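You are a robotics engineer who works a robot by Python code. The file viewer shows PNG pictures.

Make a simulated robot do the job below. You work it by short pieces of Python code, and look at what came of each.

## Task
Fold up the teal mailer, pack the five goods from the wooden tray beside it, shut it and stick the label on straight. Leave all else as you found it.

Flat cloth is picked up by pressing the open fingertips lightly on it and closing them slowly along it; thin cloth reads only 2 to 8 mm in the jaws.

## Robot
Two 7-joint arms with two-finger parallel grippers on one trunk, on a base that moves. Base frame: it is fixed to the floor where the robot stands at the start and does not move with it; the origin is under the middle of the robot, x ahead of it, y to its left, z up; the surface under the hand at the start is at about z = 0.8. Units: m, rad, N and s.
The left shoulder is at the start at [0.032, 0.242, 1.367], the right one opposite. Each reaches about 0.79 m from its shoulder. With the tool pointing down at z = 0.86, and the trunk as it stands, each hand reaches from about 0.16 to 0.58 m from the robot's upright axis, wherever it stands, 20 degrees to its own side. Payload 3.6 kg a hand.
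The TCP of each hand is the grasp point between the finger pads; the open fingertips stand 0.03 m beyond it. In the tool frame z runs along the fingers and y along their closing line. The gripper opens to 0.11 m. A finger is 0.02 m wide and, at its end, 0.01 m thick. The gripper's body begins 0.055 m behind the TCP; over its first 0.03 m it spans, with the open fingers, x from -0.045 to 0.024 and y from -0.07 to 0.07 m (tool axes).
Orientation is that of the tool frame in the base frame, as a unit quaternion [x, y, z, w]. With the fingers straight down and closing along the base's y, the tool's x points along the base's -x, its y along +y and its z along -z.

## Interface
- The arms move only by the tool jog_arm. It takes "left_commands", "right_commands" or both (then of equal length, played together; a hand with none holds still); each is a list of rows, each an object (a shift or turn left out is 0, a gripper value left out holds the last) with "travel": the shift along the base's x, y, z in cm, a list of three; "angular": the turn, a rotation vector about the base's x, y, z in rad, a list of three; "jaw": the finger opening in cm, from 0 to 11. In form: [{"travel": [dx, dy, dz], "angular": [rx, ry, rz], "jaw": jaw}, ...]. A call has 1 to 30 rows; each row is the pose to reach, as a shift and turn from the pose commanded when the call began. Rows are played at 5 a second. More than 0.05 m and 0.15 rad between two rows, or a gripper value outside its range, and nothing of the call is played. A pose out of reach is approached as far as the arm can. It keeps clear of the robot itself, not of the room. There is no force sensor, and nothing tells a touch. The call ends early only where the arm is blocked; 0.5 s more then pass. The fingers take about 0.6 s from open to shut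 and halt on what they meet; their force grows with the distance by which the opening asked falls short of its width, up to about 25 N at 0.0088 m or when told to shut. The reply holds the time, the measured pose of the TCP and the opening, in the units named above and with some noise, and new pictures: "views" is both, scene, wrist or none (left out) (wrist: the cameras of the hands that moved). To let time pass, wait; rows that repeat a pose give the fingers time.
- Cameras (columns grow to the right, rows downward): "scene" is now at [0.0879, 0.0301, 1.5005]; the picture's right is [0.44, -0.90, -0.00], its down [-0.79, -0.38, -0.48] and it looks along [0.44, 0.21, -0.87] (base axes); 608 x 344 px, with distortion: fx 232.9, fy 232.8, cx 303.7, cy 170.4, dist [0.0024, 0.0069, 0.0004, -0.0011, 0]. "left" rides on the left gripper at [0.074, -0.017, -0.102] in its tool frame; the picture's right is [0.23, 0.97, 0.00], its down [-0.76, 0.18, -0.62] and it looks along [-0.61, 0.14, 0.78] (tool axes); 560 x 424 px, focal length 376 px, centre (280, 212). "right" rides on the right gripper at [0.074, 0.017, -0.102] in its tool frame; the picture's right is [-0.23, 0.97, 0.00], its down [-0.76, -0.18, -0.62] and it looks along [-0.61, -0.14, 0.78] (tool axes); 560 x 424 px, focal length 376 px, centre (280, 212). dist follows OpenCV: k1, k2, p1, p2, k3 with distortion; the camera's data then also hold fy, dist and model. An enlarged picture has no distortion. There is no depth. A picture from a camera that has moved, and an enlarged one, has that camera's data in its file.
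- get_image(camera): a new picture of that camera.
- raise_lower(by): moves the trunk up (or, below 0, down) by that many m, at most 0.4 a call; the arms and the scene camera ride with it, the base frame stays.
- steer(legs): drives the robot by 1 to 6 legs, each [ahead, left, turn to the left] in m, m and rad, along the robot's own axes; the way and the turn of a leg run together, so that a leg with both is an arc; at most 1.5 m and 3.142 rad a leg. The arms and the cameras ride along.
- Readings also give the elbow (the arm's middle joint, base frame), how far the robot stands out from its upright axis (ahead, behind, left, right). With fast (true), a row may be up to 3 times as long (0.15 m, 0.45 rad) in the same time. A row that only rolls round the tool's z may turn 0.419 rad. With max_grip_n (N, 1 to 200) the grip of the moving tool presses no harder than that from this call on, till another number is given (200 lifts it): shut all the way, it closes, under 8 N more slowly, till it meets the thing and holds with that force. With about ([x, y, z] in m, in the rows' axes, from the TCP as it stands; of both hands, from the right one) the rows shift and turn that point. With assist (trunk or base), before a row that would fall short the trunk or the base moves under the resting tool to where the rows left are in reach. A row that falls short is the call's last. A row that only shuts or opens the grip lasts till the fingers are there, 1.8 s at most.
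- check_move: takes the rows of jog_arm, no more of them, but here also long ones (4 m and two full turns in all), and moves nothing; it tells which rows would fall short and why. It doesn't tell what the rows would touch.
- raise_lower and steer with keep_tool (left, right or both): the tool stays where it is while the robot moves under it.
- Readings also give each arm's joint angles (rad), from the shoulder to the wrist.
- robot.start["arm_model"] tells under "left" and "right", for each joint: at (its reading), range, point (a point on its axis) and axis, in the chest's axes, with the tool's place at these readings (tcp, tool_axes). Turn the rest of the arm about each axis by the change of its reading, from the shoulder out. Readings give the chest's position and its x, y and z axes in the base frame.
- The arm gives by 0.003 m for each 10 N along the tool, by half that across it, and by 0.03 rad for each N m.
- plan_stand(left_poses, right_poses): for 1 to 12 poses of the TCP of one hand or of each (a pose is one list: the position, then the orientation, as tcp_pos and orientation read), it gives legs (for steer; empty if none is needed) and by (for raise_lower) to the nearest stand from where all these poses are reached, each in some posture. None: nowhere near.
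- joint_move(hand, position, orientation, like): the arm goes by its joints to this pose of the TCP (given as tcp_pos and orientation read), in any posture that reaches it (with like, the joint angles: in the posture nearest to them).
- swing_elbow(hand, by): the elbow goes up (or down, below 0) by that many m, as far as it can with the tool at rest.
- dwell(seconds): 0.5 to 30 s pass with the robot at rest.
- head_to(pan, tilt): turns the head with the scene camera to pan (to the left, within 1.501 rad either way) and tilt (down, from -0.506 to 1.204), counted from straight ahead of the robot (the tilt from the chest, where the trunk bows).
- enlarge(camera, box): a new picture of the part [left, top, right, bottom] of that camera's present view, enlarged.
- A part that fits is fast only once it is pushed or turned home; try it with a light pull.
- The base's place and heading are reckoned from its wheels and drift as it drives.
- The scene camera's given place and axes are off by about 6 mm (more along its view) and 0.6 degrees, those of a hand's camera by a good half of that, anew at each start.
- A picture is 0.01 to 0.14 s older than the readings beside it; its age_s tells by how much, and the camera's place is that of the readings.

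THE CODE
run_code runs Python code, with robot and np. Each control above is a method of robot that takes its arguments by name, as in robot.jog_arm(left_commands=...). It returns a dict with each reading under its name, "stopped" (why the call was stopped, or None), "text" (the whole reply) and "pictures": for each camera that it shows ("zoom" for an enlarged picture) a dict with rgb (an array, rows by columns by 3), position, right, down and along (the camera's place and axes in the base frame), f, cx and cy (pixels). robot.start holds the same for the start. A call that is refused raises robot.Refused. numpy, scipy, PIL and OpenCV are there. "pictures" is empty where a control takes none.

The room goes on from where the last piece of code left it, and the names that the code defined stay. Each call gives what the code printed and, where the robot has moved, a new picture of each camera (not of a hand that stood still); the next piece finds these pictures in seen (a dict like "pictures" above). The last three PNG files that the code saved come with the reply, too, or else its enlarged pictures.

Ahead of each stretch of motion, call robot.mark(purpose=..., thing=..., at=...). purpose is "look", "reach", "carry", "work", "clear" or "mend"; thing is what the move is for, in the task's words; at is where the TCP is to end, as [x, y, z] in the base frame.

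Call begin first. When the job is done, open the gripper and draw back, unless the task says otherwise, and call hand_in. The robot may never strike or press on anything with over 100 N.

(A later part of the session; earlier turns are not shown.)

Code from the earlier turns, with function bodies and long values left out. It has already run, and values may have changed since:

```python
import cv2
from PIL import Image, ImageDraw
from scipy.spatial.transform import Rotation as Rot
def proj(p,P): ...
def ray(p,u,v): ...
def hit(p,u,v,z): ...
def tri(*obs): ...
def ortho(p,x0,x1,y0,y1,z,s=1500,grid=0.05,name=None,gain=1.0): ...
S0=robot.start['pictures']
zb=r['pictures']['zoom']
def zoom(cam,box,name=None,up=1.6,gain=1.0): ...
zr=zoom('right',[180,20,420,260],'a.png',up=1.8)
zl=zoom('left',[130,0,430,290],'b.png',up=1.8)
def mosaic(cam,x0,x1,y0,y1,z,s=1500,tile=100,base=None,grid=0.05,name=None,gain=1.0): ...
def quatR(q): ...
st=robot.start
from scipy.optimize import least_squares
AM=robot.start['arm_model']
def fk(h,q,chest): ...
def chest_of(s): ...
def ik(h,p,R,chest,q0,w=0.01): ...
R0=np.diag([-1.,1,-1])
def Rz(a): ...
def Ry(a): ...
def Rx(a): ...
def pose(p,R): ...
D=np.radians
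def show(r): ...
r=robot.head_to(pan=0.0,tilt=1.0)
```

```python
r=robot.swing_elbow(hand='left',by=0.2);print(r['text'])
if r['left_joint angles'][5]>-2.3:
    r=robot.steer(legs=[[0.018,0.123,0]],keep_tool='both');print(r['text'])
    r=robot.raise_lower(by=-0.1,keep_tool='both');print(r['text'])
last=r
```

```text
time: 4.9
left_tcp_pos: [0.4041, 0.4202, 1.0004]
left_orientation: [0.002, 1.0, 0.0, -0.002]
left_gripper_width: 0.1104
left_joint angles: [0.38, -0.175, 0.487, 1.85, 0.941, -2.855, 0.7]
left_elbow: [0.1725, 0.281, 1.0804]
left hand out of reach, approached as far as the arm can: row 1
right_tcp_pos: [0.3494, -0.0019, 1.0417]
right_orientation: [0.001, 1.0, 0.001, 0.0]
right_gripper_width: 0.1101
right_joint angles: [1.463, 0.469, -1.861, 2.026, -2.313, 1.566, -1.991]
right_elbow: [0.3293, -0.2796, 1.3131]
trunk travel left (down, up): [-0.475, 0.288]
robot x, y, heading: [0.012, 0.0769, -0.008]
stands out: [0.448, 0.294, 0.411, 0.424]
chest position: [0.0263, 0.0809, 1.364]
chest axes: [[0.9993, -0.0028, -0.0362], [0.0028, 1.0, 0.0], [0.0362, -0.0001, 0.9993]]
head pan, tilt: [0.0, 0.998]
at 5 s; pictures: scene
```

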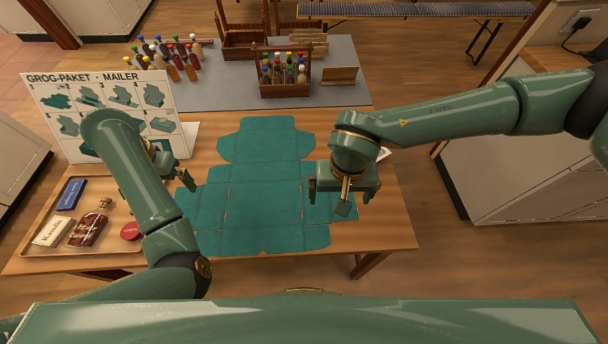

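```python
def swivel_solutions(h,p,R,chest,n=40,seed=0):
    rng=np.random.default_rng(seed);lo,hi=np.array(AM[h]['range']).T;out=[]
    for i in range(n):
        q0=np.r_[rng.uniform(0.3,1.8),rng.uniform(0.2,1.5),rng.uniform(-2,-0.5),rng.uniform(1,2),rng.uniform(-2.8,2.8,3)]
        q,e,er=ik(h,p,R,chest,q0,w=0.002)
        if e<1e-3 and er<0.01:out.append((q,fk(h,q,chest)[2][3]))
    return out
def ik_el(h,p,R,chest,q0,ez):
    lo,hi=np.array(AM[h]['range']).T
    def f(q):
        a,B,pts=fk(h,q,chest);return np.r_[(a-p)*10,Rot.from_matrix(B@R.T).as_rotvec(),0.3*(pts[3][2]-ez),0.001*(q-q0)]
    s=least_squares(f,q0)
    return s.x,np.linalg.norm(f(s.x)[:6]),fk(h,s.x,chest)[2][3]
ch=(np.array([0.06,0.2,1.26]),Ry(0.08))
for p in([0.33,0.27,0.83],[0.44,0.27,0.83],[0.56,0.40,0.83],[0.44,0.50,0.83],[0.40,0.75,0.85]):
    for q0 in([1.2,0.7,-1.5,1.8,-2.3,1.57,-2],[1.2,0.7,-1.5,1.8,-0.3,-1.57,0]):
        q,e,el=ik_el('left',np.array(p),R0,ch,np.array(q0),1.15);print(p,q.round(2),round(e,4),el.round(2))
```

```text
[0.33, 0.27, 0.83] [ 1.33  0.36 -2.07  1.95 -2.51  1.37 -1.74] 0.0 [0.36 0.53 1.15]
[0.33, 0.27, 0.83] [ 1.33  0.36 -2.07  1.95  3.77 -4.91  4.54] 0.0 [0.36 0.53 1.15]
[0.44, 0.27, 0.83] [ 1.32  0.33 -1.92  1.57 -2.3   1.34 -2.14] 0.0 [0.36 0.52 1.15]
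[0.44, 0.27, 0.83] [ 0.86 -1.12  1.29  1.57  1.54 -4.94  2.27] 0.0 [0.2  0.17 1.15]
[0.56, 0.4, 0.83] [ 1.29  0.45 -1.77  1.13 -2.1   1.32 -2.77] 0.0 [0.35 0.55 1.15]
[0.56, 0.4, 0.83] [ 1.25 -0.62  1.69  1.13  1.36 -4.96  2.2 ] 0.0 [0.33 0.29 1.15]
[0.44, 0.5, 0.83] [ 1.1   0.95 -1.61  1.72 -2.37  1.35 -2.66] 0.0 [0.25 0.68 1.15]
[0.44, 0.5, 0.83] [ 1.1   0.95 -1.61  1.72  1.53 -1.35  1.25] 0.0 [0.25 0.68 1.15]
[0.4, 0.75, 0.85] [ 0.34  1.23 -0.61  1.41 -2.27  1.43 -3.52] 0.0 [0.13 0.73 1.15]
[0.4, 0.75, 0.85] [ 0.34  1.23 -0.6   1.41  1.69 -1.43  0.44] 0.0 [0.13 0.73 1.15]
at 5 s; pictures: none, as the robot has not moved
```

```python
cur=r;ch=chest_of(cur)
Rl=Rz(D(-87))@R0
pT=np.array([0.35,0.33,0.99])
qT,e,el=ik_el('left',pT,Rl,ch,np.array([1.0,0.7,-1.4,1.8,1.5,-1.5,0.2]),1.22);print(qT.round(2),e,el)
q0=np.array(cur['left_joint angles'])
for s in np.linspace(0,1,9):
    p,R,pts=fk('left',q0+(qT-q0)*s,ch);print(p.round(3),R[:,2].round(2),pts[3].round(2))
```

```text
[ 0.75  0.97 -1.19  2.08  1.56 -1.79  0.08] 5.448010467052272e-07 [0.1846539  0.56418796 1.22005055]
[0.403 0.421 1.002] [-0. -0. -1.] [0.18 0.28 1.08]
[0.462 0.41  1.056] [ 0.21  0.06 -0.98] [0.19 0.32 1.09]
[0.498 0.383 1.1  ] [ 0.37  0.07 -0.93] [0.2  0.36 1.09]
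[0.514 0.347 1.123] [ 0.45  0.04 -0.89] [0.21 0.4  1.11]
[0.511 0.314 1.124] [ 0.47  0.   -0.88] [0.22 0.43 1.13]
[0.492 0.292 1.103] [ 0.43 -0.03 -0.9 ] [0.22 0.47 1.15]
[0.457 0.287 1.068] [ 0.33 -0.03 -0.94] [0.21 0.5  1.17]
[0.409 0.301 1.027] [ 0.18 -0.02 -0.98] [0.2  0.54 1.19]
[0.35 0.33 0.99] [ 0. -0. -1.] [0.18 0.56 1.22]
at 5 s; pictures: none, as the robot has not moved
```

```python
robot.mark(purpose='reach',thing='front wall of the mailer',at=pT.tolist())
r=robot.joint_move(hand='left',position=pT.tolist(),orientation=Rot.from_matrix(Rl).as_quat().tolist(),like=qT.tolist());print(r['text'])
if r['left_joint angles'][5]>-2.3:
    r=robot.steer(legs=[[0.018,0.123,0]],keep_tool='both');print(r['text'])
    if 'cut short' not in r['text']:
        r=robot.raise_lower(by=-0.1,keep_tool='both');print(r['text'])
last=r
```

```text
time: 7.9
left_tcp_pos: [0.3506, 0.331, 0.9889]
left_orientation: [0.689, 0.725, 0.003, 0.001]
left_gripper_width: 0.1104
left_joint angles: [0.759, 0.977, -1.201, 2.087, 1.557, -1.785, 0.086]
left_elbow: [0.187, 0.5641, 1.2205]
right_tcp_pos: [0.3495, -0.002, 1.0418]
right_orientation: [0.001, 1.0, 0.001, 0.0]
right_gripper_width: 0.1101
right_joint angles: [1.464, 0.471, -1.861, 2.028, -2.311, 1.567, -1.991]
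right_elbow: [0.3293, -0.2796, 1.3131]
trunk travel left (down, up): [-0.475, 0.288]
robot x, y, heading: [0.012, 0.0769, -0.008]
stands out: [0.407, 0.294, 0.556, 0.424]
chest position: [0.0274, 0.08, 1.3632]
chest axes: [[0.9993, -0.0028, -0.0366], [0.0028, 1.0, 0.0], [0.0366, -0.0001, 0.9993]]
head pan, tilt: [0.0, 0.998]
time: 11.0
left_tcp_pos: [0.35, 0.3265, 0.9881]
left_orientation: [0.691, 0.723, 0.002, 0.0]
left_gripper_width: 0.1104
left_joint angles: [0.848, 0.635, -1.356, 2.073, 1.574, -1.988, 0.489]
left_elbow: [0.2665, 0.6005, 1.1827]
right_tcp_pos: [0.3477, -0.0051, 1.0413]
right_orientation: [0.002, 1.0, 0.001, 0.0]
right_gripper_width: 0.1101
right_joint angles: [1.525, 0.887, -1.969, 2.236, -2.337, 1.48, -2.154]
right_elbow: [0.2776, -0.2661, 1.3334]
trunk travel left (down, up): [-0.476, 0.287]
robot x, y, heading: [0.0296, 0.2007, -0.005]
stands out: [0.388, 0.305, 0.47, 0.537]
chest position: [0.0452, 0.1989, 1.3628]
chest axes: [[0.9993, -0.0054, -0.0361], [0.0054, 1.0, 0.0002], [0.0361, -0.0004, 0.9993]]
head pan, tilt: [0.0, 0.998]
time: 13.1
left_tcp_pos: [0.3502, 0.3253, 0.9902]
left_orientation: [0.691, 0.723, 0.003, 0.001]
left_gripper_width: 0.1104
left_joint angles: [1.157, 0.668, -1.365, 2.292, 1.948, -2.159, 0.784]
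left_elbow: [0.3208, 0.6123, 1.144]
right_tcp_pos: [0.3491, -0.0059, 1.0432]
right_orientation: [0.002, 1.0, 0.001, 0.0]
right_gripper_width: 0.1101
right_joint angles: [1.791, 0.962, -1.845, 2.402, -2.152, 1.682, -2.215]
right_elbow: [0.2806, -0.2806, 1.2822]
trunk travel left (down, up): [-0.376, 0.387]
robot x, y, heading: [0.0296, 0.2005, -0.005]
stands out: [0.389, 0.305, 0.479, 0.549]
chest position: [0.0631, 0.2002, 1.2658]
chest axes: [[0.9963, -0.0053, -0.0863], [0.0054, 1.0, 0.0], [0.0863, -0.0005, 0.9963]]
head pan, tilt: [0.0, 0.998]
at 13 s; pictures: scene, right, left
```

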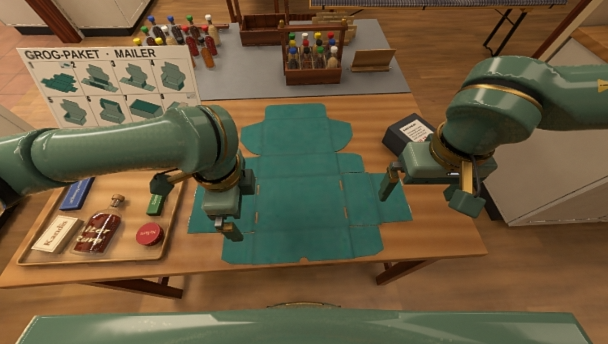

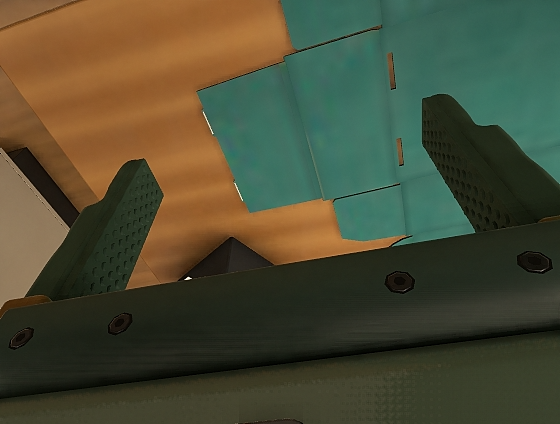

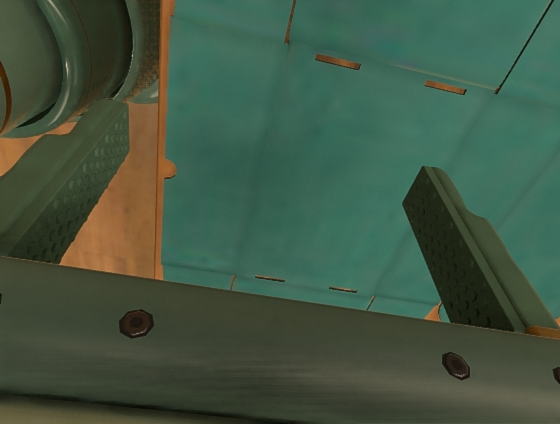

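```python
V1=dict(seen);ST1=last
zoom('scene',[15,45,185,140],'a.png',up=2,gain=1.3)
mosaic('scene',0.22,0.9,-0.28,0.6,0.8,s=1400,name='b.png',gain=1.5)
zoom('scene',[375,105,455,165],'c.png',up=1.5,gain=1.3)
```

```text
at 13 s; pictures: a.png, b.png, c.png
```

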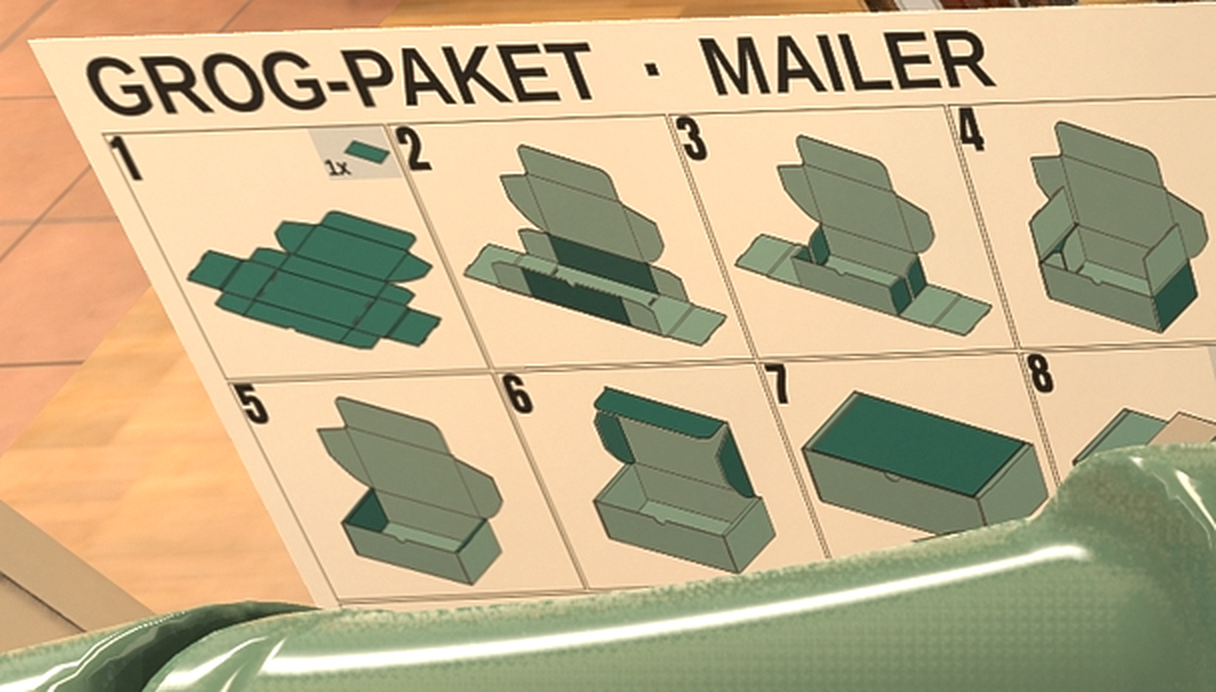

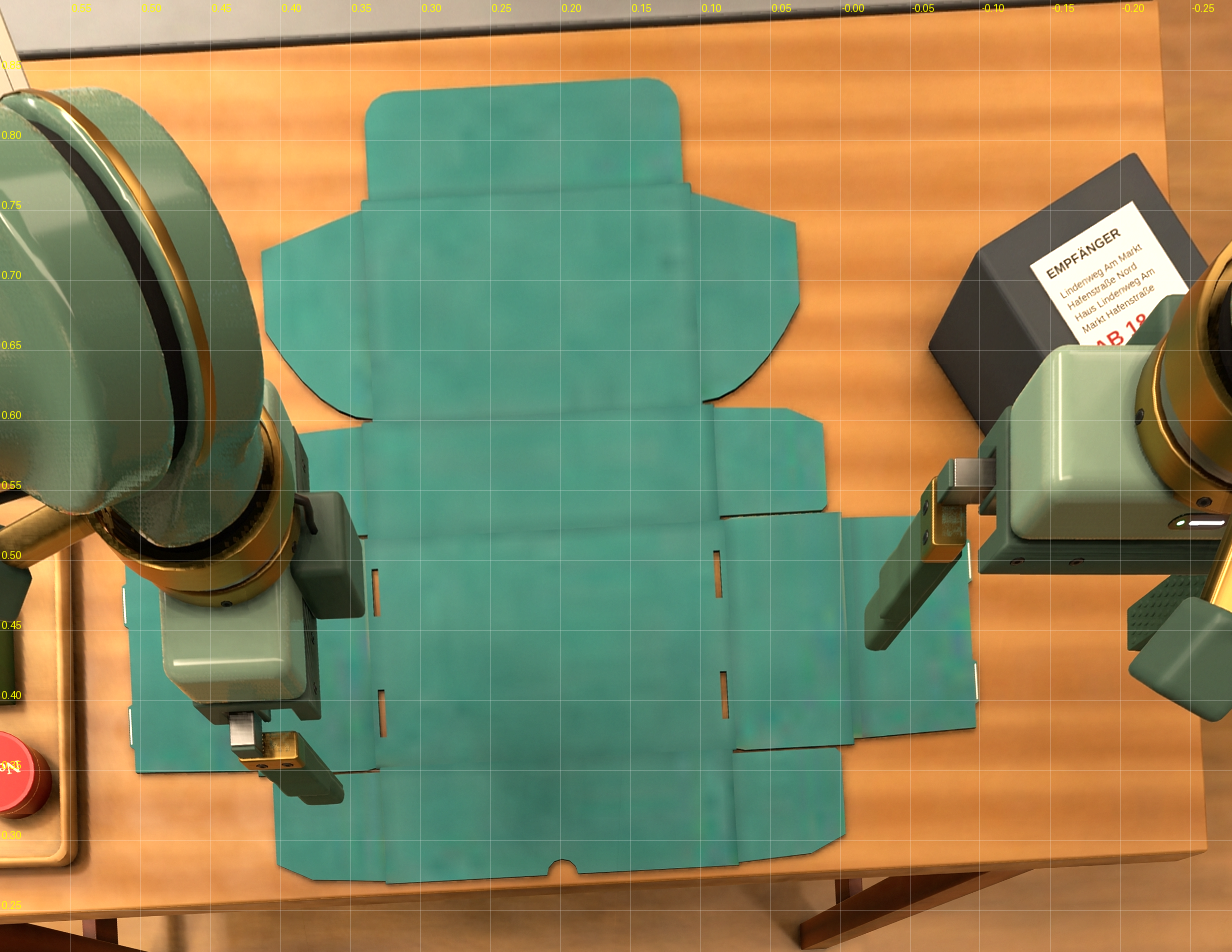

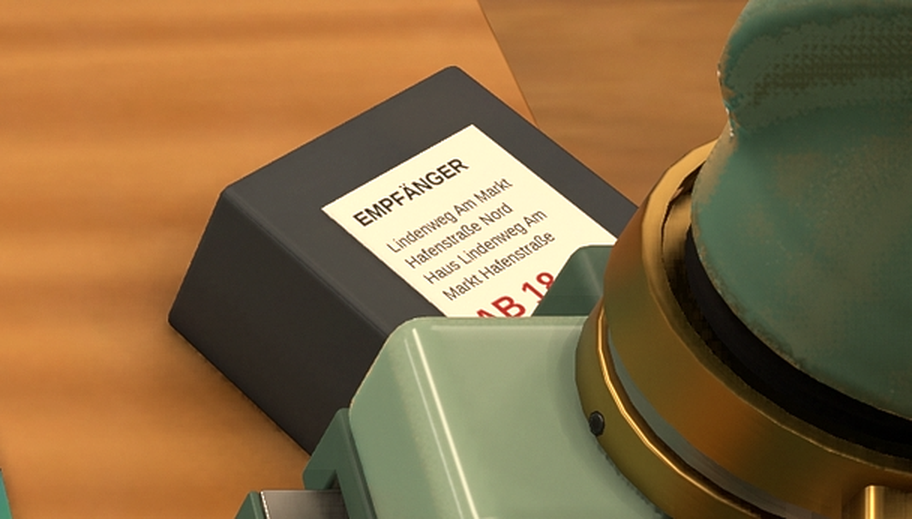

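```python
def gridzoom(cam,box,name,up=1.6,gain=1.0,step=5):
    box=[int(b) for b in box];p=zoom(cam,box);base=robot.get_image(camera=cam)['pictures'][cam]
    im=np.clip(p['rgb'].astype(float)*gain,0,255).astype(np.uint8)
    I=Image.fromarray(im).resize((int(im.shape[1]*up),int(im.shape[0]*up)),Image.LANCZOS);I.save(name);return p
ZF={}
ims=[]
for k,(cam,box) in enumerate([('left',[85,85,175,155]),('left',[385,155,475,225]),('right',[105,145,195,215]),('right',[395,85,485,155])]):
    p=zoom(cam,box);ZF[k]=p;ims.append(np.clip(p['rgb']*2.0,0,255).astype(np.uint8))
Image.fromarray(np.vstack([np.hstack(ims[:2]),np.hstack(ims[2:])])).save('a.png')
ims=[]
for k,box in enumerate([[205,205,265,250],[365,165,425,210]]):
    p=zoom('scene',box);ZF[4+k]=p;im=np.clip(p['rgb']*2.0,0,255).astype(np.uint8).copy()
    h=['left','right'][k];R=quatR(last[h+'_orientation']);t=np.array(last[h+'_tcp_pos'])
    for sx in(-1,1):
        for sy in(-1,1):
            u,v=proj(p,t+R@[0.01*sx,0.055*sy,0.03])[0]
            if 0<u<600 and 0<v<340:cv2.circle(im,(int(round(u)),int(round(v))),2,(255,0,0),-1);print(h,sx,sy,round(u,1),round(v,1))
    ims.append(im)
Image.fromarray(np.hstack(ims)).save('b.png')
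for k,(h,sy) in enumerate([('left',-1),('left',1),('right',-1),('right',1)]):
    R=quatR(last[h+'_orientation']);t=np.array(last[h+'_tcp_pos'])
    print(k,[proj(ZF[k],t+R@[0.01*sx,0.055*sy,0.03])[0].round(1) for sx in(1,-1)])
```

```text
left -1 -1 375.0 216.8
left 1 -1 294.6 220.7
right -1 1 212.2 193.7
right 1 1 227.7 267.8
0 [array([340.3, 106.9]), array([338.9, 394.5])]
1 [array([215.1,  50.3]), array([ 88.6, 283.2])]
2 [array([234. , 103.7]), array([358.3, 336.4])]
3 [array([164.2, 109.8]), array([164. , 396.3])]
at 13 s; pictures: a.png, b.png
```

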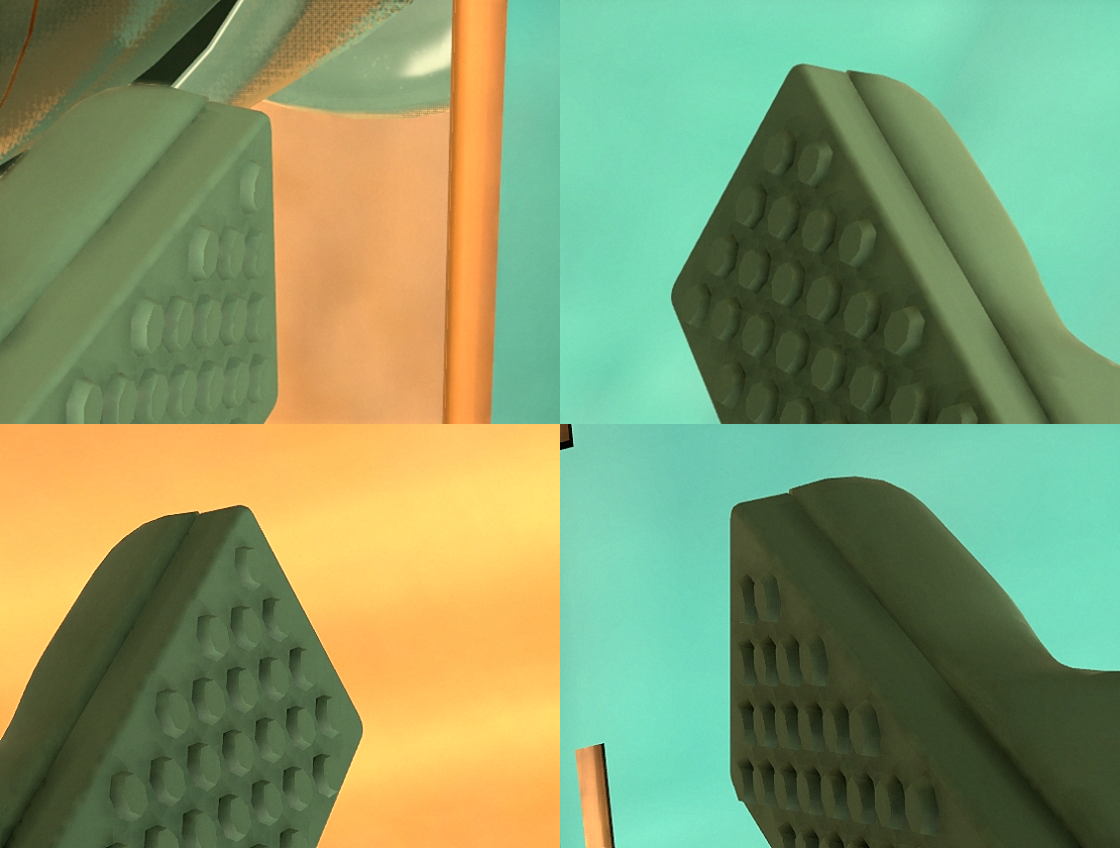

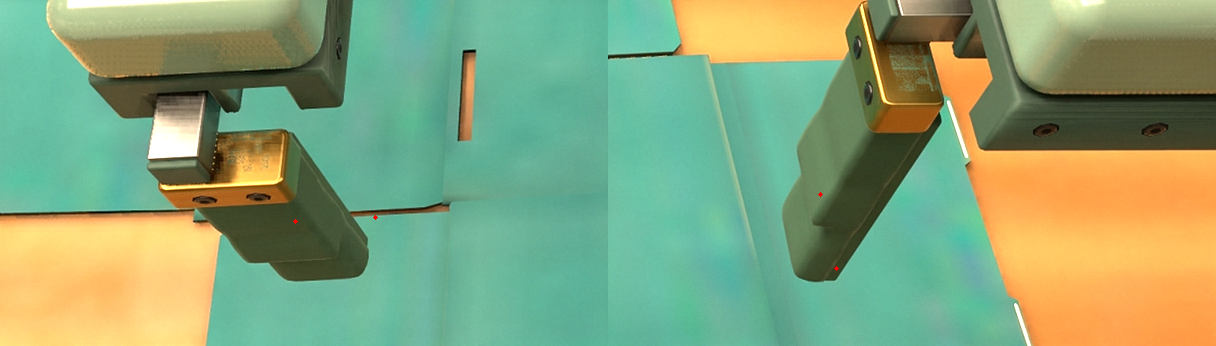

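```python
from scipy import ndimage as ndi
def patch(p,c,z,hw=0.03,s=8000):
    n=int(2*hw*s);Y,X=np.meshgrid(c[1]+hw-np.arange(n)/s,c[0]+hw-np.arange(n)/s)
    uv=proj(p,np.stack([X.ravel(),Y.ravel(),np.full(X.size,z)],1)).astype(np.float32)
    return cv2.remap(p['rgb'],uv[:,0].reshape(n,n),uv[:,1].reshape(n,n),cv2.INTER_LINEAR),X,Y
def zoom_at(cam,P,half=45,base=None):
    base=base or robot.get_image(camera=cam)['pictures'][cam];Hh,Ww=base['rgb'].shape[:2]
    u,v=proj(base,P)[0];hv=half*Hh/Ww
    l=np.clip(u-half,0,Ww-2*half);t=np.clip(v-hv,0,Hh-2*hv)
    return zoom(cam,[l,t,l+2*half,t+2*hv])
def slot(p,c):
    im,X,Y=patch(p,c,0.8);f=im.astype(float);g=np.median(f[...,1]-f[...,0])
    m=(f[...,1]-f[...,0])<g*0.3
    lab,n=ndi.label(m);best=None
    for i in range(1,n+1):
        k=lab==i
        if k.sum()<4000 or k.sum()>20000:continue
        d=np.hypot(X[k].mean()-c[0],Y[k].mean()-c[1])
        if best is None or d<best[0]:best=(d,X[k].mean(),Y[k].mean(),k.sum())
    return best
slots={'lf':(0.39,0.328),'lb':(0.477,0.332),'rf':(0.404,0.083),'rb':(0.49,0.088)}
OBS=[]
for cam,names in(('scene',slots),('left',slots),('right',['rf','rb'])):
    for n in names:
        p=zoom_at(cam,[*slots[n],0.8],base=V1[cam]);b=slot(p,slots[n]);print(cam,n,np.round(b,4))
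        OBS.append((cam,1,n,ray(p,*proj(p,[b[1],b[2],0.8])[0]),V1[cam]))
for cam,p,names in(('scene',zb,['lf','lb','rf']),('left',zl,['lb']),('right',zr,['rf','rb'])):
    for n in names:
        b=slot(p,slots[n]);print('start',cam,n,np.round(b,4))
        OBS.append((cam,0,n,ray(p,*proj(p,[b[1],b[2],0.8])[0]),S0[cam]))
```

```text
scene lf [1.0000e-03 3.9050e-01 3.2710e-01 1.0448e+04]
scene lb [4.0000e-04 4.7700e-01 3.3160e-01 1.0191e+04]
scene rf [3.000e-04 4.037e-01 8.300e-02 1.027e+04]
scene rb [3.0000e-04 4.8990e-01 8.7700e-02 1.0112e+04]
left lf [5.9000e-03 3.9570e-01 3.2630e-01 1.0999e+04]
left lb [7.4000e-03 4.8430e-01 3.3120e-01 1.1006e+04]
left rf [6.300e-03 4.092e-01 7.940e-02 5.232e+03]
left rb [8.800e-03 4.978e-01 8.390e-02 5.445e+03]
right rf [3.500e-03 4.075e-01 8.380e-02 1.035e+04]
right rb [3.7000e-03 4.9370e-01 8.8300e-02 1.0314e+04]
start scene lf [1.4000e-03 3.8860e-01 3.2780e-01 1.2399e+04]
start scene lb [1.8000e-03 4.7520e-01 3.3240e-01 1.3988e+04]
start scene rf [2.0000e-03 4.0230e-01 8.4100e-02 1.2433e+04]
start left lb [5.5000e-03 4.8250e-01 3.3150e-01 1.0921e+04]
start right rf [3.1000e-03 4.0670e-01 8.4500e-02 1.0484e+04]
start right rb [2.7000e-03 4.9250e-01 8.9100e-02 1.0412e+04]
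at 13 s; pictures: 095_zoom.png, 096_zoom.png, 097_zoom.png
```

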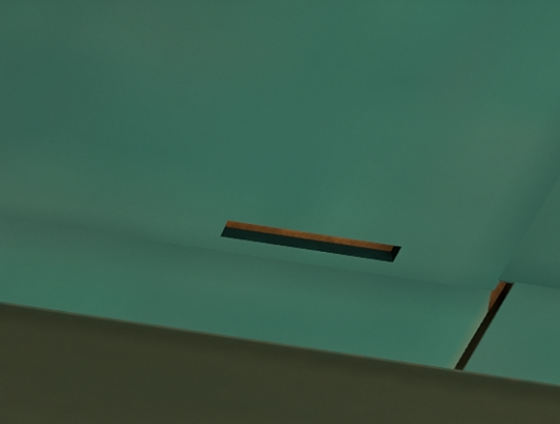

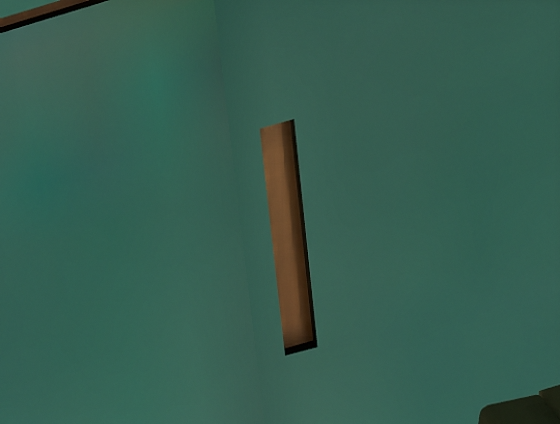

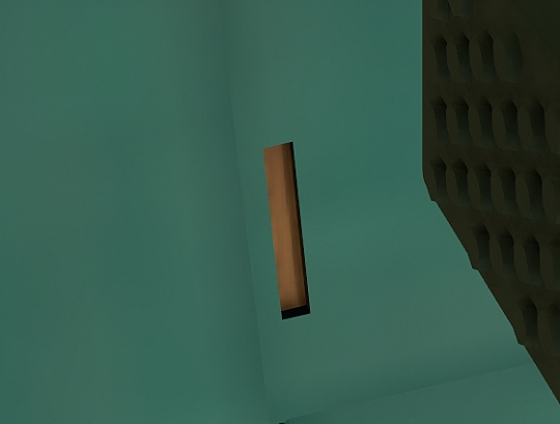

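```python
def camR(p):return np.stack([p['right'],p['down'],p['along']],1).astype(float)
def corr(p,e):
    q=dict(p);R=camR(p);U,_,Vt=np.linalg.svd(R);R=U@Vt
    R2=R@Rot.from_rotvec(e[3:]).as_matrix()
    q['position']=np.array(p['position'])+R@e[:3];q['right'],q['down'],q['along']=R2.T;return q
O2=[]
for cam,ep,n,d,p in OBS:
    if cam=='left' and n[0]=='r':
        o=np.array(p['position']);P=o+d*(0.8-o[2])/d[2];P[1]-=0.0012;d=(P-o)/np.linalg.norm(P-o)
    O2.append((cam,ep,n,camR(p).T@d,p))
FO=[]
for k,(h,sy,pts) in enumerate([('left',-1,[(271,112),(277,412)]),('left',1,[(237,63),(110,297)]),('right',-1,[(246,80),(364,305)]),('right',1,[(171,81),(171,364)])]):
    R=quatR(ST1[h+'_orientation']);t=np.array(ST1[h+'_tcp_pos'])
    for sx,uv in zip((1,-1),pts):FO.append((h,R,t,sx,sy,camR(ZF[k]).T@ray(ZF[k],*uv),ZF[k],0.0015))
for k,h,sx,sy,uv in((5,'right',1,1,(228,280)),):
    FO.append(('scene',quatR(ST1[h+'_orientation']),np.array(ST1[h+'_tcp_pos']),sx,sy,camR(ZF[k]).T@ray(ZF[k],*uv),ZF[k],0.003))
ci={'scene':0,'left':1,'right':2};sn=list(slots)
def res(x):
    E=x[:18].reshape(3,6);z=x[18];S=x[19:27].reshape(4,2);od=x[27:30];fg=x[30:33];r=[]
    for cam,ep,n,d,p in O2:
        P=np.r_[S[sn.index(n)],z]
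        if ep==0:P=Rz(od[2])@P+[od[0],od[1],0]
        q=corr(p,E[ci[cam]]);v=camR(q).T@(P-q['position']);v/=np.linalg.norm(v)
        r+=list((v-d)[:2]/(0.0008 if cam=='scene' else 0.0015))
    for cam,R,t,sx,sy,d,p,sg in FO:
        P=t+R@[(0.01+fg[0])*sx,(0.0551+fg[1])*sy,0.03+fg[2]]
        q=corr(p,E[ci[cam]]);v=camR(q).T@(P-q['position']);v/=np.linalg.norm(v);r+=list((v-d)[:2]/sg)
    r+=list(E[0]/[.004,.004,.006,.007,.007,.007])+list(E[1]/[.0025,.0025,.003,.004,.004,.004])+list(E[2]/[.0025,.0025,.003,.004,.004,.004])
    r+=list(od/[.003,.003,.005])+list(fg/[.0005,.0007,.0005])
    return np.array(r)
x0=np.r_[np.zeros(18),0.8,np.array([slots[n] for n in sn]).ravel(),np.zeros(6)]
s=least_squares(res,x0);x=s.x;C=np.linalg.inv(s.jac.T@s.jac)
np.set_printoptions(suppress=True,linewidth=150)
print(x[:18].reshape(3,6).round(4));print('z',x[18],np.sqrt(C[18,18]));print(x[19:27].reshape(4,2).round(4),np.sqrt(np.diag(C))[19:27].round(4),x[27:].round(4));print(s.fun.round(1))
CE={c:x[:18].reshape(3,6)[i] for c,i in ci.items()}
```

```text
[[-0.0019 -0.0024  0.0021  0.0031  0.0036  0.0037]
 [ 0.0019 -0.0013  0.004   0.0005 -0.0053  0.0041]
 [-0.0005  0.0028 -0.0034  0.0027 -0.0002 -0.0003]]
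z 0.8019722762331576 0.001536675967166311
[[0.3955 0.3268]
 [0.482  0.3311]
 [0.4074 0.0834]
 [0.4938 0.0876]] [0.0006 0.0006 0.0007 0.0005 0.0008 0.0008 0.0009 0.0008] [-0.0008  0.0005  0.0033 -0.      0.0011  0.    ]
[ 0.1 -0.2 -0.4 -0.3 -0.2  0.1 -0.2 -0.3 -0.  -0.4 -0.3 -0.6  0.3  0.2 -0.1  0.  -0.7  0.1 -1.1 -0.1  0.3  0.2 -0.1  0.2  0.6  0.1 -1.   0.3  1.
 -0.5  0.8 -0.2  0.4  0.2  0.5 -1.4  0.1  0.3 -0.4  1.2 -0.3 -0.5  0.2  0.6  0.1  0.3 -0.1 -0.1 -0.1  0.3 -0.5 -0.6  0.3  0.4  0.5  0.5  0.8 -0.5
  1.3  0.1 -1.3  1.  -0.2  1.1 -1.1  0.7 -0.  -0.1 -0.3  0.2  0.7 -0.1  1.5  0.1]
at 13 s; pictures: none, as the robot has not moved
```

```python
def pic(cam):return corr(robot.get_image(camera=cam)['pictures'][cam],CE[cam])
def zoom(cam,box,name=None,up=1.6,gain=1.0):
    r=robot.enlarge(camera=cam,box=[int(b) for b in box]);p=corr(r['pictures']['zoom'],CE[cam])
    if name:
        im=np.clip(p['rgb'].astype(float)*gain,0,255).astype(np.uint8)
        I=Image.fromarray(im);I=I.resize((int(I.width*up),int(I.height*up)),Image.LANCZOS);I.save(name)
    return p
BX=dict(c=np.array([0.4447,0.2072,0.8]),a=D(2.8))
def B(u,v,h=0):return BX['c']+Rz(BX['a'])@np.array([u,v,h],float)
def Binv(P):return Rz(-BX['a'])@(np.array(P)-BX['c'])
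def bmosaic(cam,u0,u1,v0,v1,h,s=1500,tile=100,grid=0.02,name=None,gain=1.4):
    base=pic(cam);Hh,Ww=base['rgb'].shape[:2]
    W=int((v1-v0)*s);H=int((u1-u0)*s)
    Y,X=np.meshgrid(v1-np.arange(W)/s,u1-np.arange(H)/s)
    P=np.stack([X.ravel(),Y.ravel(),np.full(X.size,h)],1)@Rz(BX['a']).T+BX['c']
    uv=proj(base,P);ok=(uv[:,0]>=0)&(uv[:,0]<Ww)&(uv[:,1]>=0)&(uv[:,1]<Hh)
    a0,b0=uv[ok].min(0);a1,b1=uv[ok].max(0);out=np.zeros((H*W,3),np.uint8);done=~ok
    tw=tile;th=int(tile*Hh/Ww)
    for u in np.arange(a0,a1,tw-6):
        for v in np.arange(b0,b1,th-6):
            l=int(max(0,min(u-3,Ww-tw)));t=int(max(0,min(v-3,Hh-th)))
            m=(~done)&(uv[:,0]>=l)&(uv[:,0]<l+tw)&(uv[:,1]>=t)&(uv[:,1]<t+th)
            if not m.any():continue
            p=zoom(cam,[l,t,l+tw,t+th]);q=proj(p,P[m]);hh,w=p['rgb'].shape[:2]
            g=(q[:,0]>=0)&(q[:,0]<w-1)&(q[:,1]>=0)&(q[:,1]<hh-1);idx=np.where(m)[0][g];q=q[g]
            for c in range(3):out[idx,c]=ndi.map_coordinates(p['rgb'][:,:,c],[q[:,1],q[:,0]],order=1)
            done[idx]=True
    im=np.clip(out.reshape(H,W,3).astype(float)*gain,0,255).astype(np.uint8)
    I=Image.fromarray(im);Dr=ImageDraw.Draw(I,'RGBA')
    if grid:
        for x in np.arange(np.ceil(u0/grid)*grid,u1,grid):
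            r=(u1-x)*s;Dr.line([(0,r),(W,r)],fill=(255,255,255,40));Dr.text((2,r-11),'%.2f'%x,fill=(255,255,0))
        for y in np.arange(np.ceil(v0/grid)*grid,v1,grid):
            c=(v1-y)*s;Dr.line([(c,0),(c,H)],fill=(255,255,255,40));Dr.text((c+2,2),'%.2f'%y,fill=(255,255,0))
    if name:I.save(name)
    return I
bmosaic('scene',-0.2,0.12,-0.32,0.04,0.002,s=3000,name='a.png',gain=1.7)
bmosaic('scene',0.06,0.42,-0.24,0.14,0.002,s=3000,name='b.png',gain=1.7)
bmosaic('left',-0.2,0.1,-0.14,0.14,0.002,s=3000,name='c.png',tile=200,gain=1.5)
```

```text
at 13 s; pictures: a.png, b.png, c.png
```

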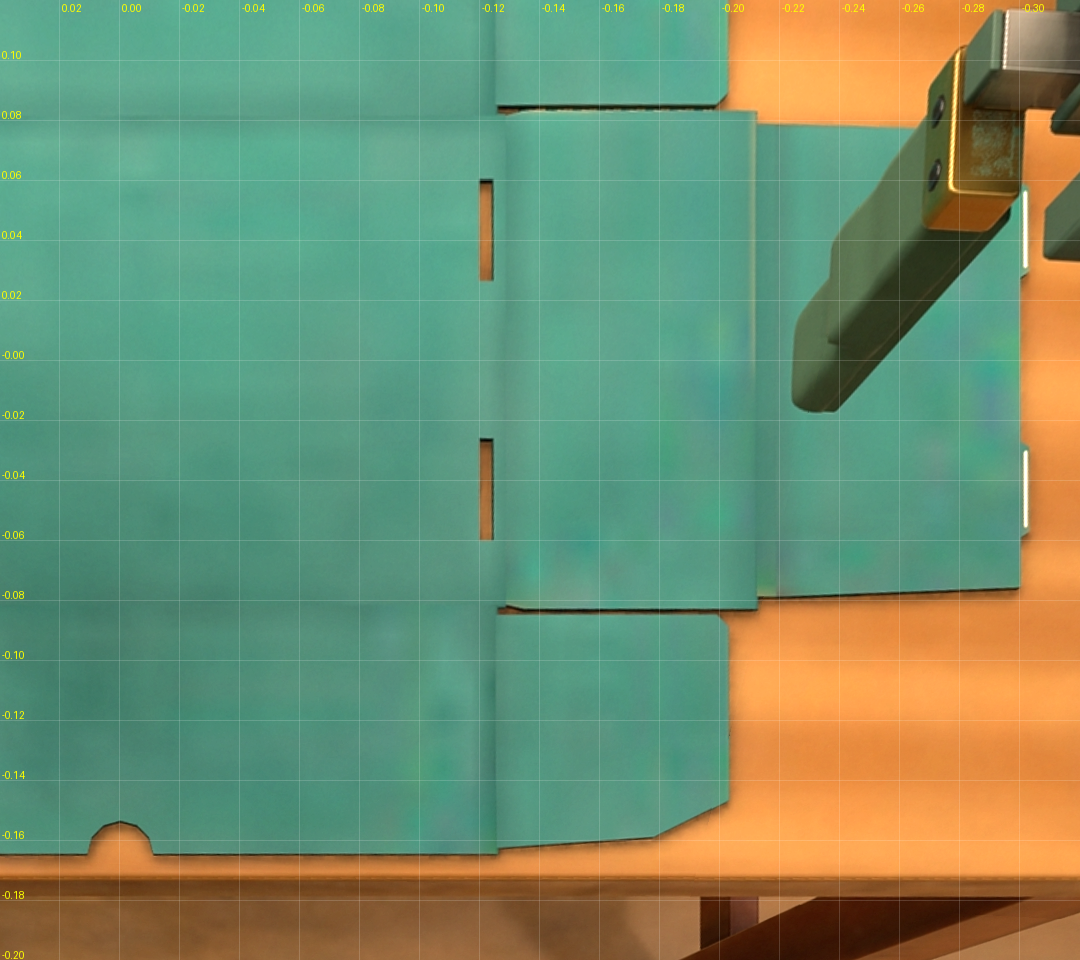

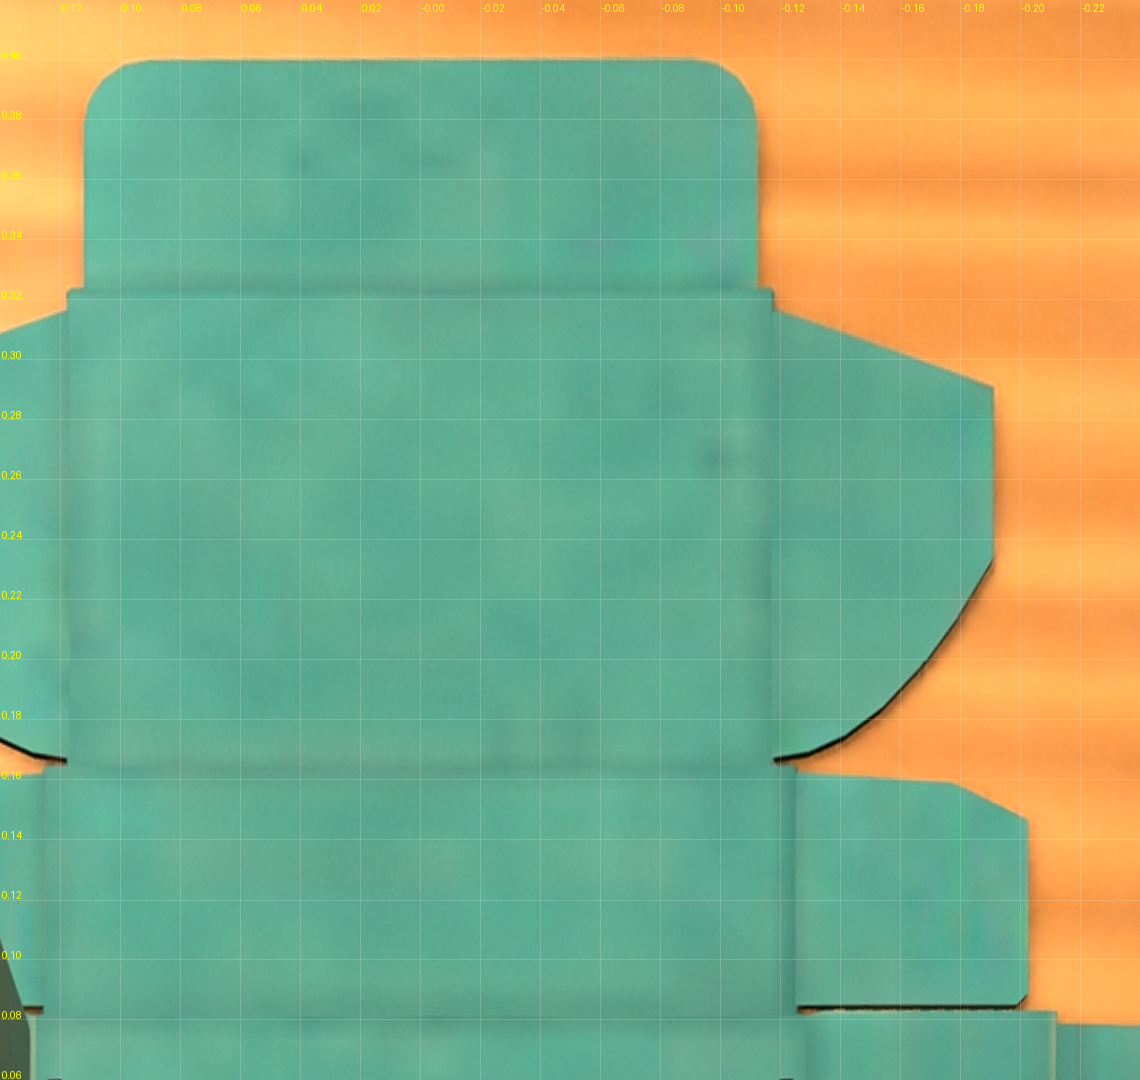

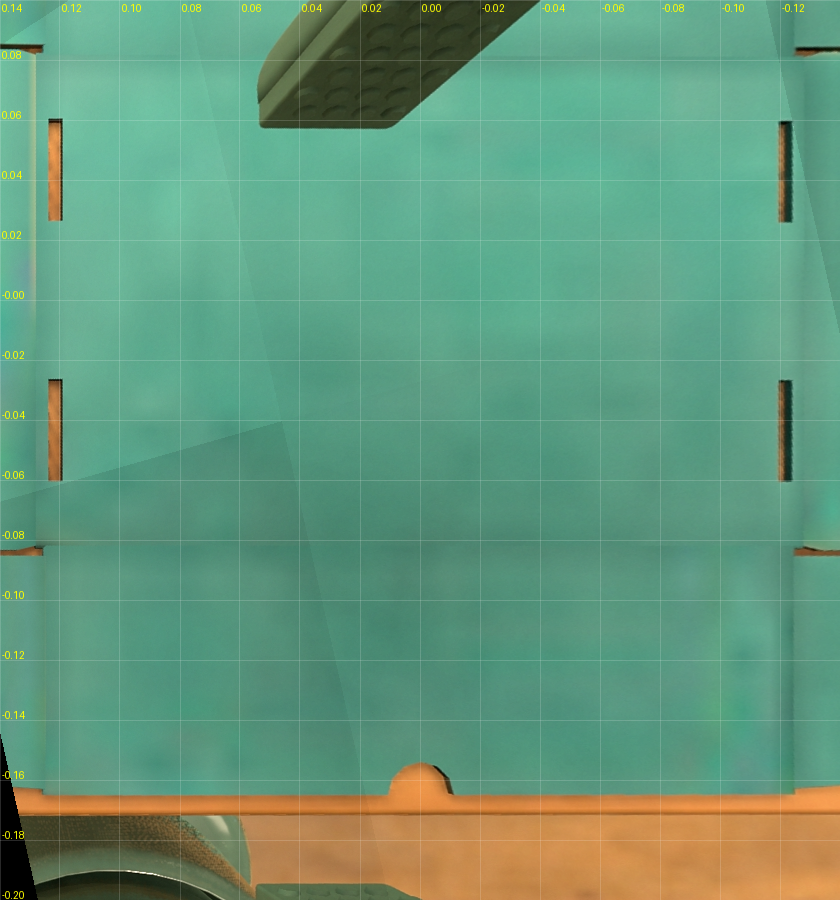

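```python
from scipy.spatial.transform import Slerp
def cleanR(q):return Rot.from_quat(q).as_matrix()
CMD={h:[np.array(last[h+'_tcp_pos']),cleanR(last[h+'_orientation']),11.0] for h in('left','right')}
def interp(start,keys):
    # keys: (pos,R,jaw,nrows or None)
    out=[];p0,Ra,j0=start
    for k in keys:
        p,R,j=k[:3];n=k[3] if len(k)>3 else None
        p=np.array(p,float) if p is not None else p0;R=Ra if R is None else R;j=j0 if j is None else j
        rv=Rot.from_matrix(R@Ra.T).as_rotvec()
        nmin=int(max(1,np.ceil(np.linalg.norm(p-p0)/0.046),np.ceil(np.linalg.norm(rv)/0.14)))
        n=max(n or 1,nmin)
        for i in range(1,n+1):
            s=i/n;jj=j0+(j-j0)*s
            if abs(j-j0)/n<0.35: jj=j if abs(j-j0)<0.7 else j0+(j-j0)*min(1,i/max(1,int(abs(j-j0)/0.35)))
            out.append((p0+(p-p0)*s,Rot.from_rotvec(rv*s).as_matrix()@Ra,jj))
        p0,Ra,j0=p,R,j
    return out
def rows_of(start,seq):
    return [dict(travel=[float(x) for x in (p-start[0])*100],angular=[float(x) for x in Rot.from_matrix(R@start[1].T).as_rotvec()],jaw=float(np.clip(j,0,11))) for p,R,j in seq]
def build(left,right,start=None):
    start=start or CMD
    S={h:interp(start[h],k) for h,k in(('left',left),('right',right)) if k}
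    n=max(len(s) for s in S.values())
    for h in S:S[h]+=[S[h][-1]]*(n-len(S[h]))
    return S,n
def check(left=None,right=None):
    S,n=build(left,right);idx=list(range(n)) if n<=30 else sorted(set(np.linspace(0,n-1,30).round().astype(int)))
    r=robot.check_move(**{h+'_commands':rows_of(CMD[h],[S[h][i] for i in idx]) for h in S});print(n,'rows;',r['text']);return r
def err(r=None):
    r=r or last
    for h in('left','right'):
        p=np.array(r[h+'_tcp_pos']);R=cleanR(r[h+'_orientation'])
        print(h,'uvh',Binv(p).round(4),'err mm',((Binv(p)-Binv(CMD[h][0]))*1000).round(1),'deg',np.degrees(Rot.from_matrix(R@CMD[h][1].T).as_rotvec()).round(1),'w',r[h+'_gripper_width'],'q',np.round(r[h+'_joint angles'],2),'el',np.round(r[h+'_elbow'],2))
def go(left=None,right=None,quiet=False,**kw):
    global last
    S,n=build(left,right);nc=int(np.ceil(n/30));m=int(np.ceil(n/nc))
    for i in range(0,n,m):
        r=robot.jog_arm(**{h+'_commands':rows_of(CMD[h],S[h][i:i+m]) for h in S},**kw);last=r
        bad=r['stopped'] or any(w in r['text'] for w in('out of reach','cut short','blocked','short'))
        for h in S:CMD[h]=list(S[h][i:i+m][-1])
        if bad:
            print('!!',r['text']);err();raise RuntimeError('move fell short')
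    if not quiet:print('t',r['time']);err()
    return r
def resync(h):CMD[h]=[np.array(last[h+'_tcp_pos']),cleanR(last[h+'_orientation']),CMD[h][2]]
def TR(yaw=0,fwd=0,side=0):
    # yaw about the vertical; then fingers tilted towards +u by fwd and towards +v by side (deg), in the box frame
    return Rz(BX['a'])@Rx(D(side))@Ry(D(-fwd))@Rz(D(yaw))@R0
def K(uvh,R,jaw,n=None,f=0,loc=None):
    # key with the fingertip (f=-1/+1: that finger's pad tip, 0: between the tips) at uvh
    l=np.array([0,f*jaw/200,0.03]) if loc is None else np.array(loc)
    return (B(*uvh)-R@l,R,jaw,n)
def mark(purpose,thing,key):robot.mark(purpose=purpose,thing=thing,at=[float(x) for x in key[0]])
Rh=TR(0)
hold=[K((0.02,-0.07,0.05),Rh,8),K((0.02,-0.07,0.008),Rh,8,2),K((0.02,-0.07,-0.001),Rh,8,2),K((-0.02,-0.07,-0.001),Rh,8,4)]
Rl=TR(-90,20)
lift=[K((-0.235,0.07,0.04),Rl,11,f=-1),K((-0.22,0.07,-0.035),Rl,11,f=-1),K((-0.19,0.07,-0.035),Rl,11,f=-1),K((-0.17,0.07,0.04),Rl,11,f=-1),K((-0.10,0.07,0.05),Rl,11,f=-1)]
print(Rl.round(2),[k[0].round(3) for k in lift])
check(left=lift,right=hold)
```

```text
[[-0.05  0.94  0.34]
 [ 1.    0.05  0.02]
 [-0.    0.34 -0.94]] [array([0.248, 0.268, 0.887]), array([0.263, 0.268, 0.812]), array([0.293, 0.27 , 0.812]), array([0.313, 0.271, 0.887]), array([0.383, 0.274, 0.897])]
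14 rows; left hand would fall short: row 3, 4, 5, 6, 7, 8, 9 (row 3: the arm would meet the robot's body; short by 0.023 m and 0.052 rad; another posture of the arm reaches the last pose; with assist the robot looks for a place from which the rows are in reach)
at 13 s; pictures: scene
```

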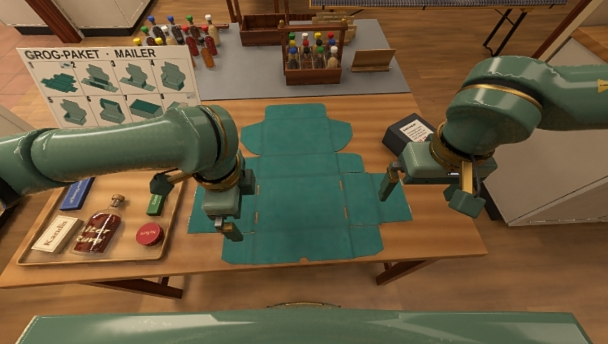

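```python
for pull,fw,sd,v in[(0.03,12,0,0.07),(0.03,15,-20,0.08),(0.03,20,-25,0.08),(0.025,10,0,0.07),(0.04,15,-25,0.09)]:
    Rl=TR(-90,fw,sd);e=-0.1647-pull
    lift=[K((e-0.012,v,0.03),Rl,11,f=-1),K((e-0.004,v,-0.03),Rl,11,f=-1),K((e+0.008,v,-0.03),Rl,11,f=-1),K((e+0.03,v,0.04),Rl,11,f=-1),K((e+0.11,v,0.05),Rl,11,f=-1)]
    print(pull,fw,sd,v);check(left=lift)
check(right=hold)
```

```text
0.03 12 0 0.07
11 rows; every row is in reach
0.03 15 -20 0.08
11 rows; every row is in reach
0.03 20 -25 0.08
11 rows; every row is in reach
0.025 10 0 0.07
11 rows; every row is in reach
0.04 15 -25 0.09
11 rows; every row is in reach
14 rows; every row is in reach
at 13 s; pictures: scene
```

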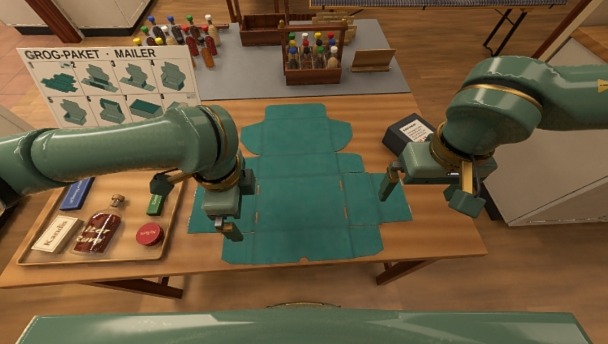

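```python
def TR2(yaw=0,fwd=0,side=0):return Rz(BX['a'])@Ry(D(-fwd))@Rx(D(side))@Rz(D(yaw))@R0
Rl=TR2(-90,20,-22);e=-0.1647-0.03
kl=[K((e-0.012,0.08,0.04),Rl,11,6,f=-1)]
kr=[K((0.02,-0.07,0.04),Rh,8,6),K((0.02,-0.07,0.008),Rh,8,2),K((0.02,-0.07,-0.0005),Rh,8,2)]
check(left=kl+[K((e+0.004,0.08,-0.022),Rl,11,f=-1)],right=kr)
mark('reach','base of the mailer',kr[-1])
go(left=kl,right=kr)
```

```text
10 rows; every row is in reach
t 15.3
left uvh [-0.1643  0.091   0.0824] err mm [ 0.2 -0.2 -2.5] deg [-0.1  0.4  0.1] w 0.1104 q [ 0.5   0.81 -1.43  2.44  0.63 -1.52  0.41] el [0.19 0.65 1.05]
right uvh [ 0.0202 -0.0694  0.0336] err mm [0.2 0.6 4.1] deg [ 0.1 -0.3 -0.2] w 0.0794 q [ 1.32  0.28 -1.88  1.45 -2.26  1.35 -2.28] el [ 0.37 -0.1   1.15]
at 15 s; pictures: scene, right, left
```

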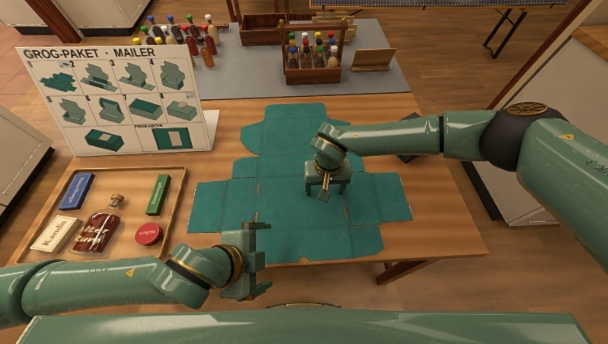

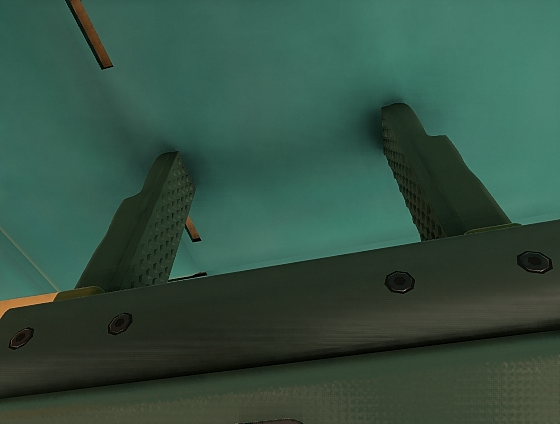

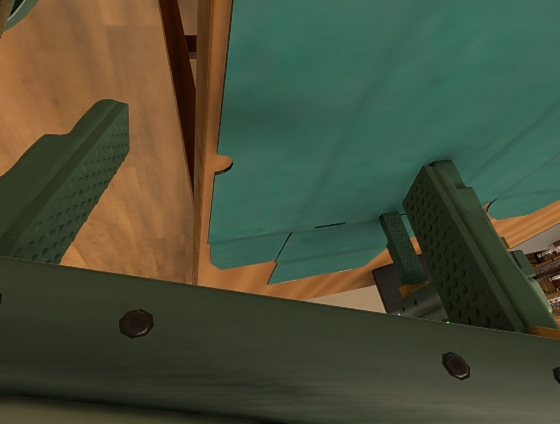

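```python
CMD['left'][0]=CMD['left'][0]+[0,0,-0.0025];CMD['right'][0]=CMD['right'][0]+[0,0,-0.002]
zc=zoom('scene',[55,105,215,160],'a.png',up=2,gain=1.3)
ztray=zoom('scene',[20,160,195,260],'b.png',up=2,gain=1.3)
zc2=zoom('scene',[125,90,210,155],'c.png',up=1.8,gain=1.3)
```

```text
at 15 s; pictures: a.png, b.png, c.png
```

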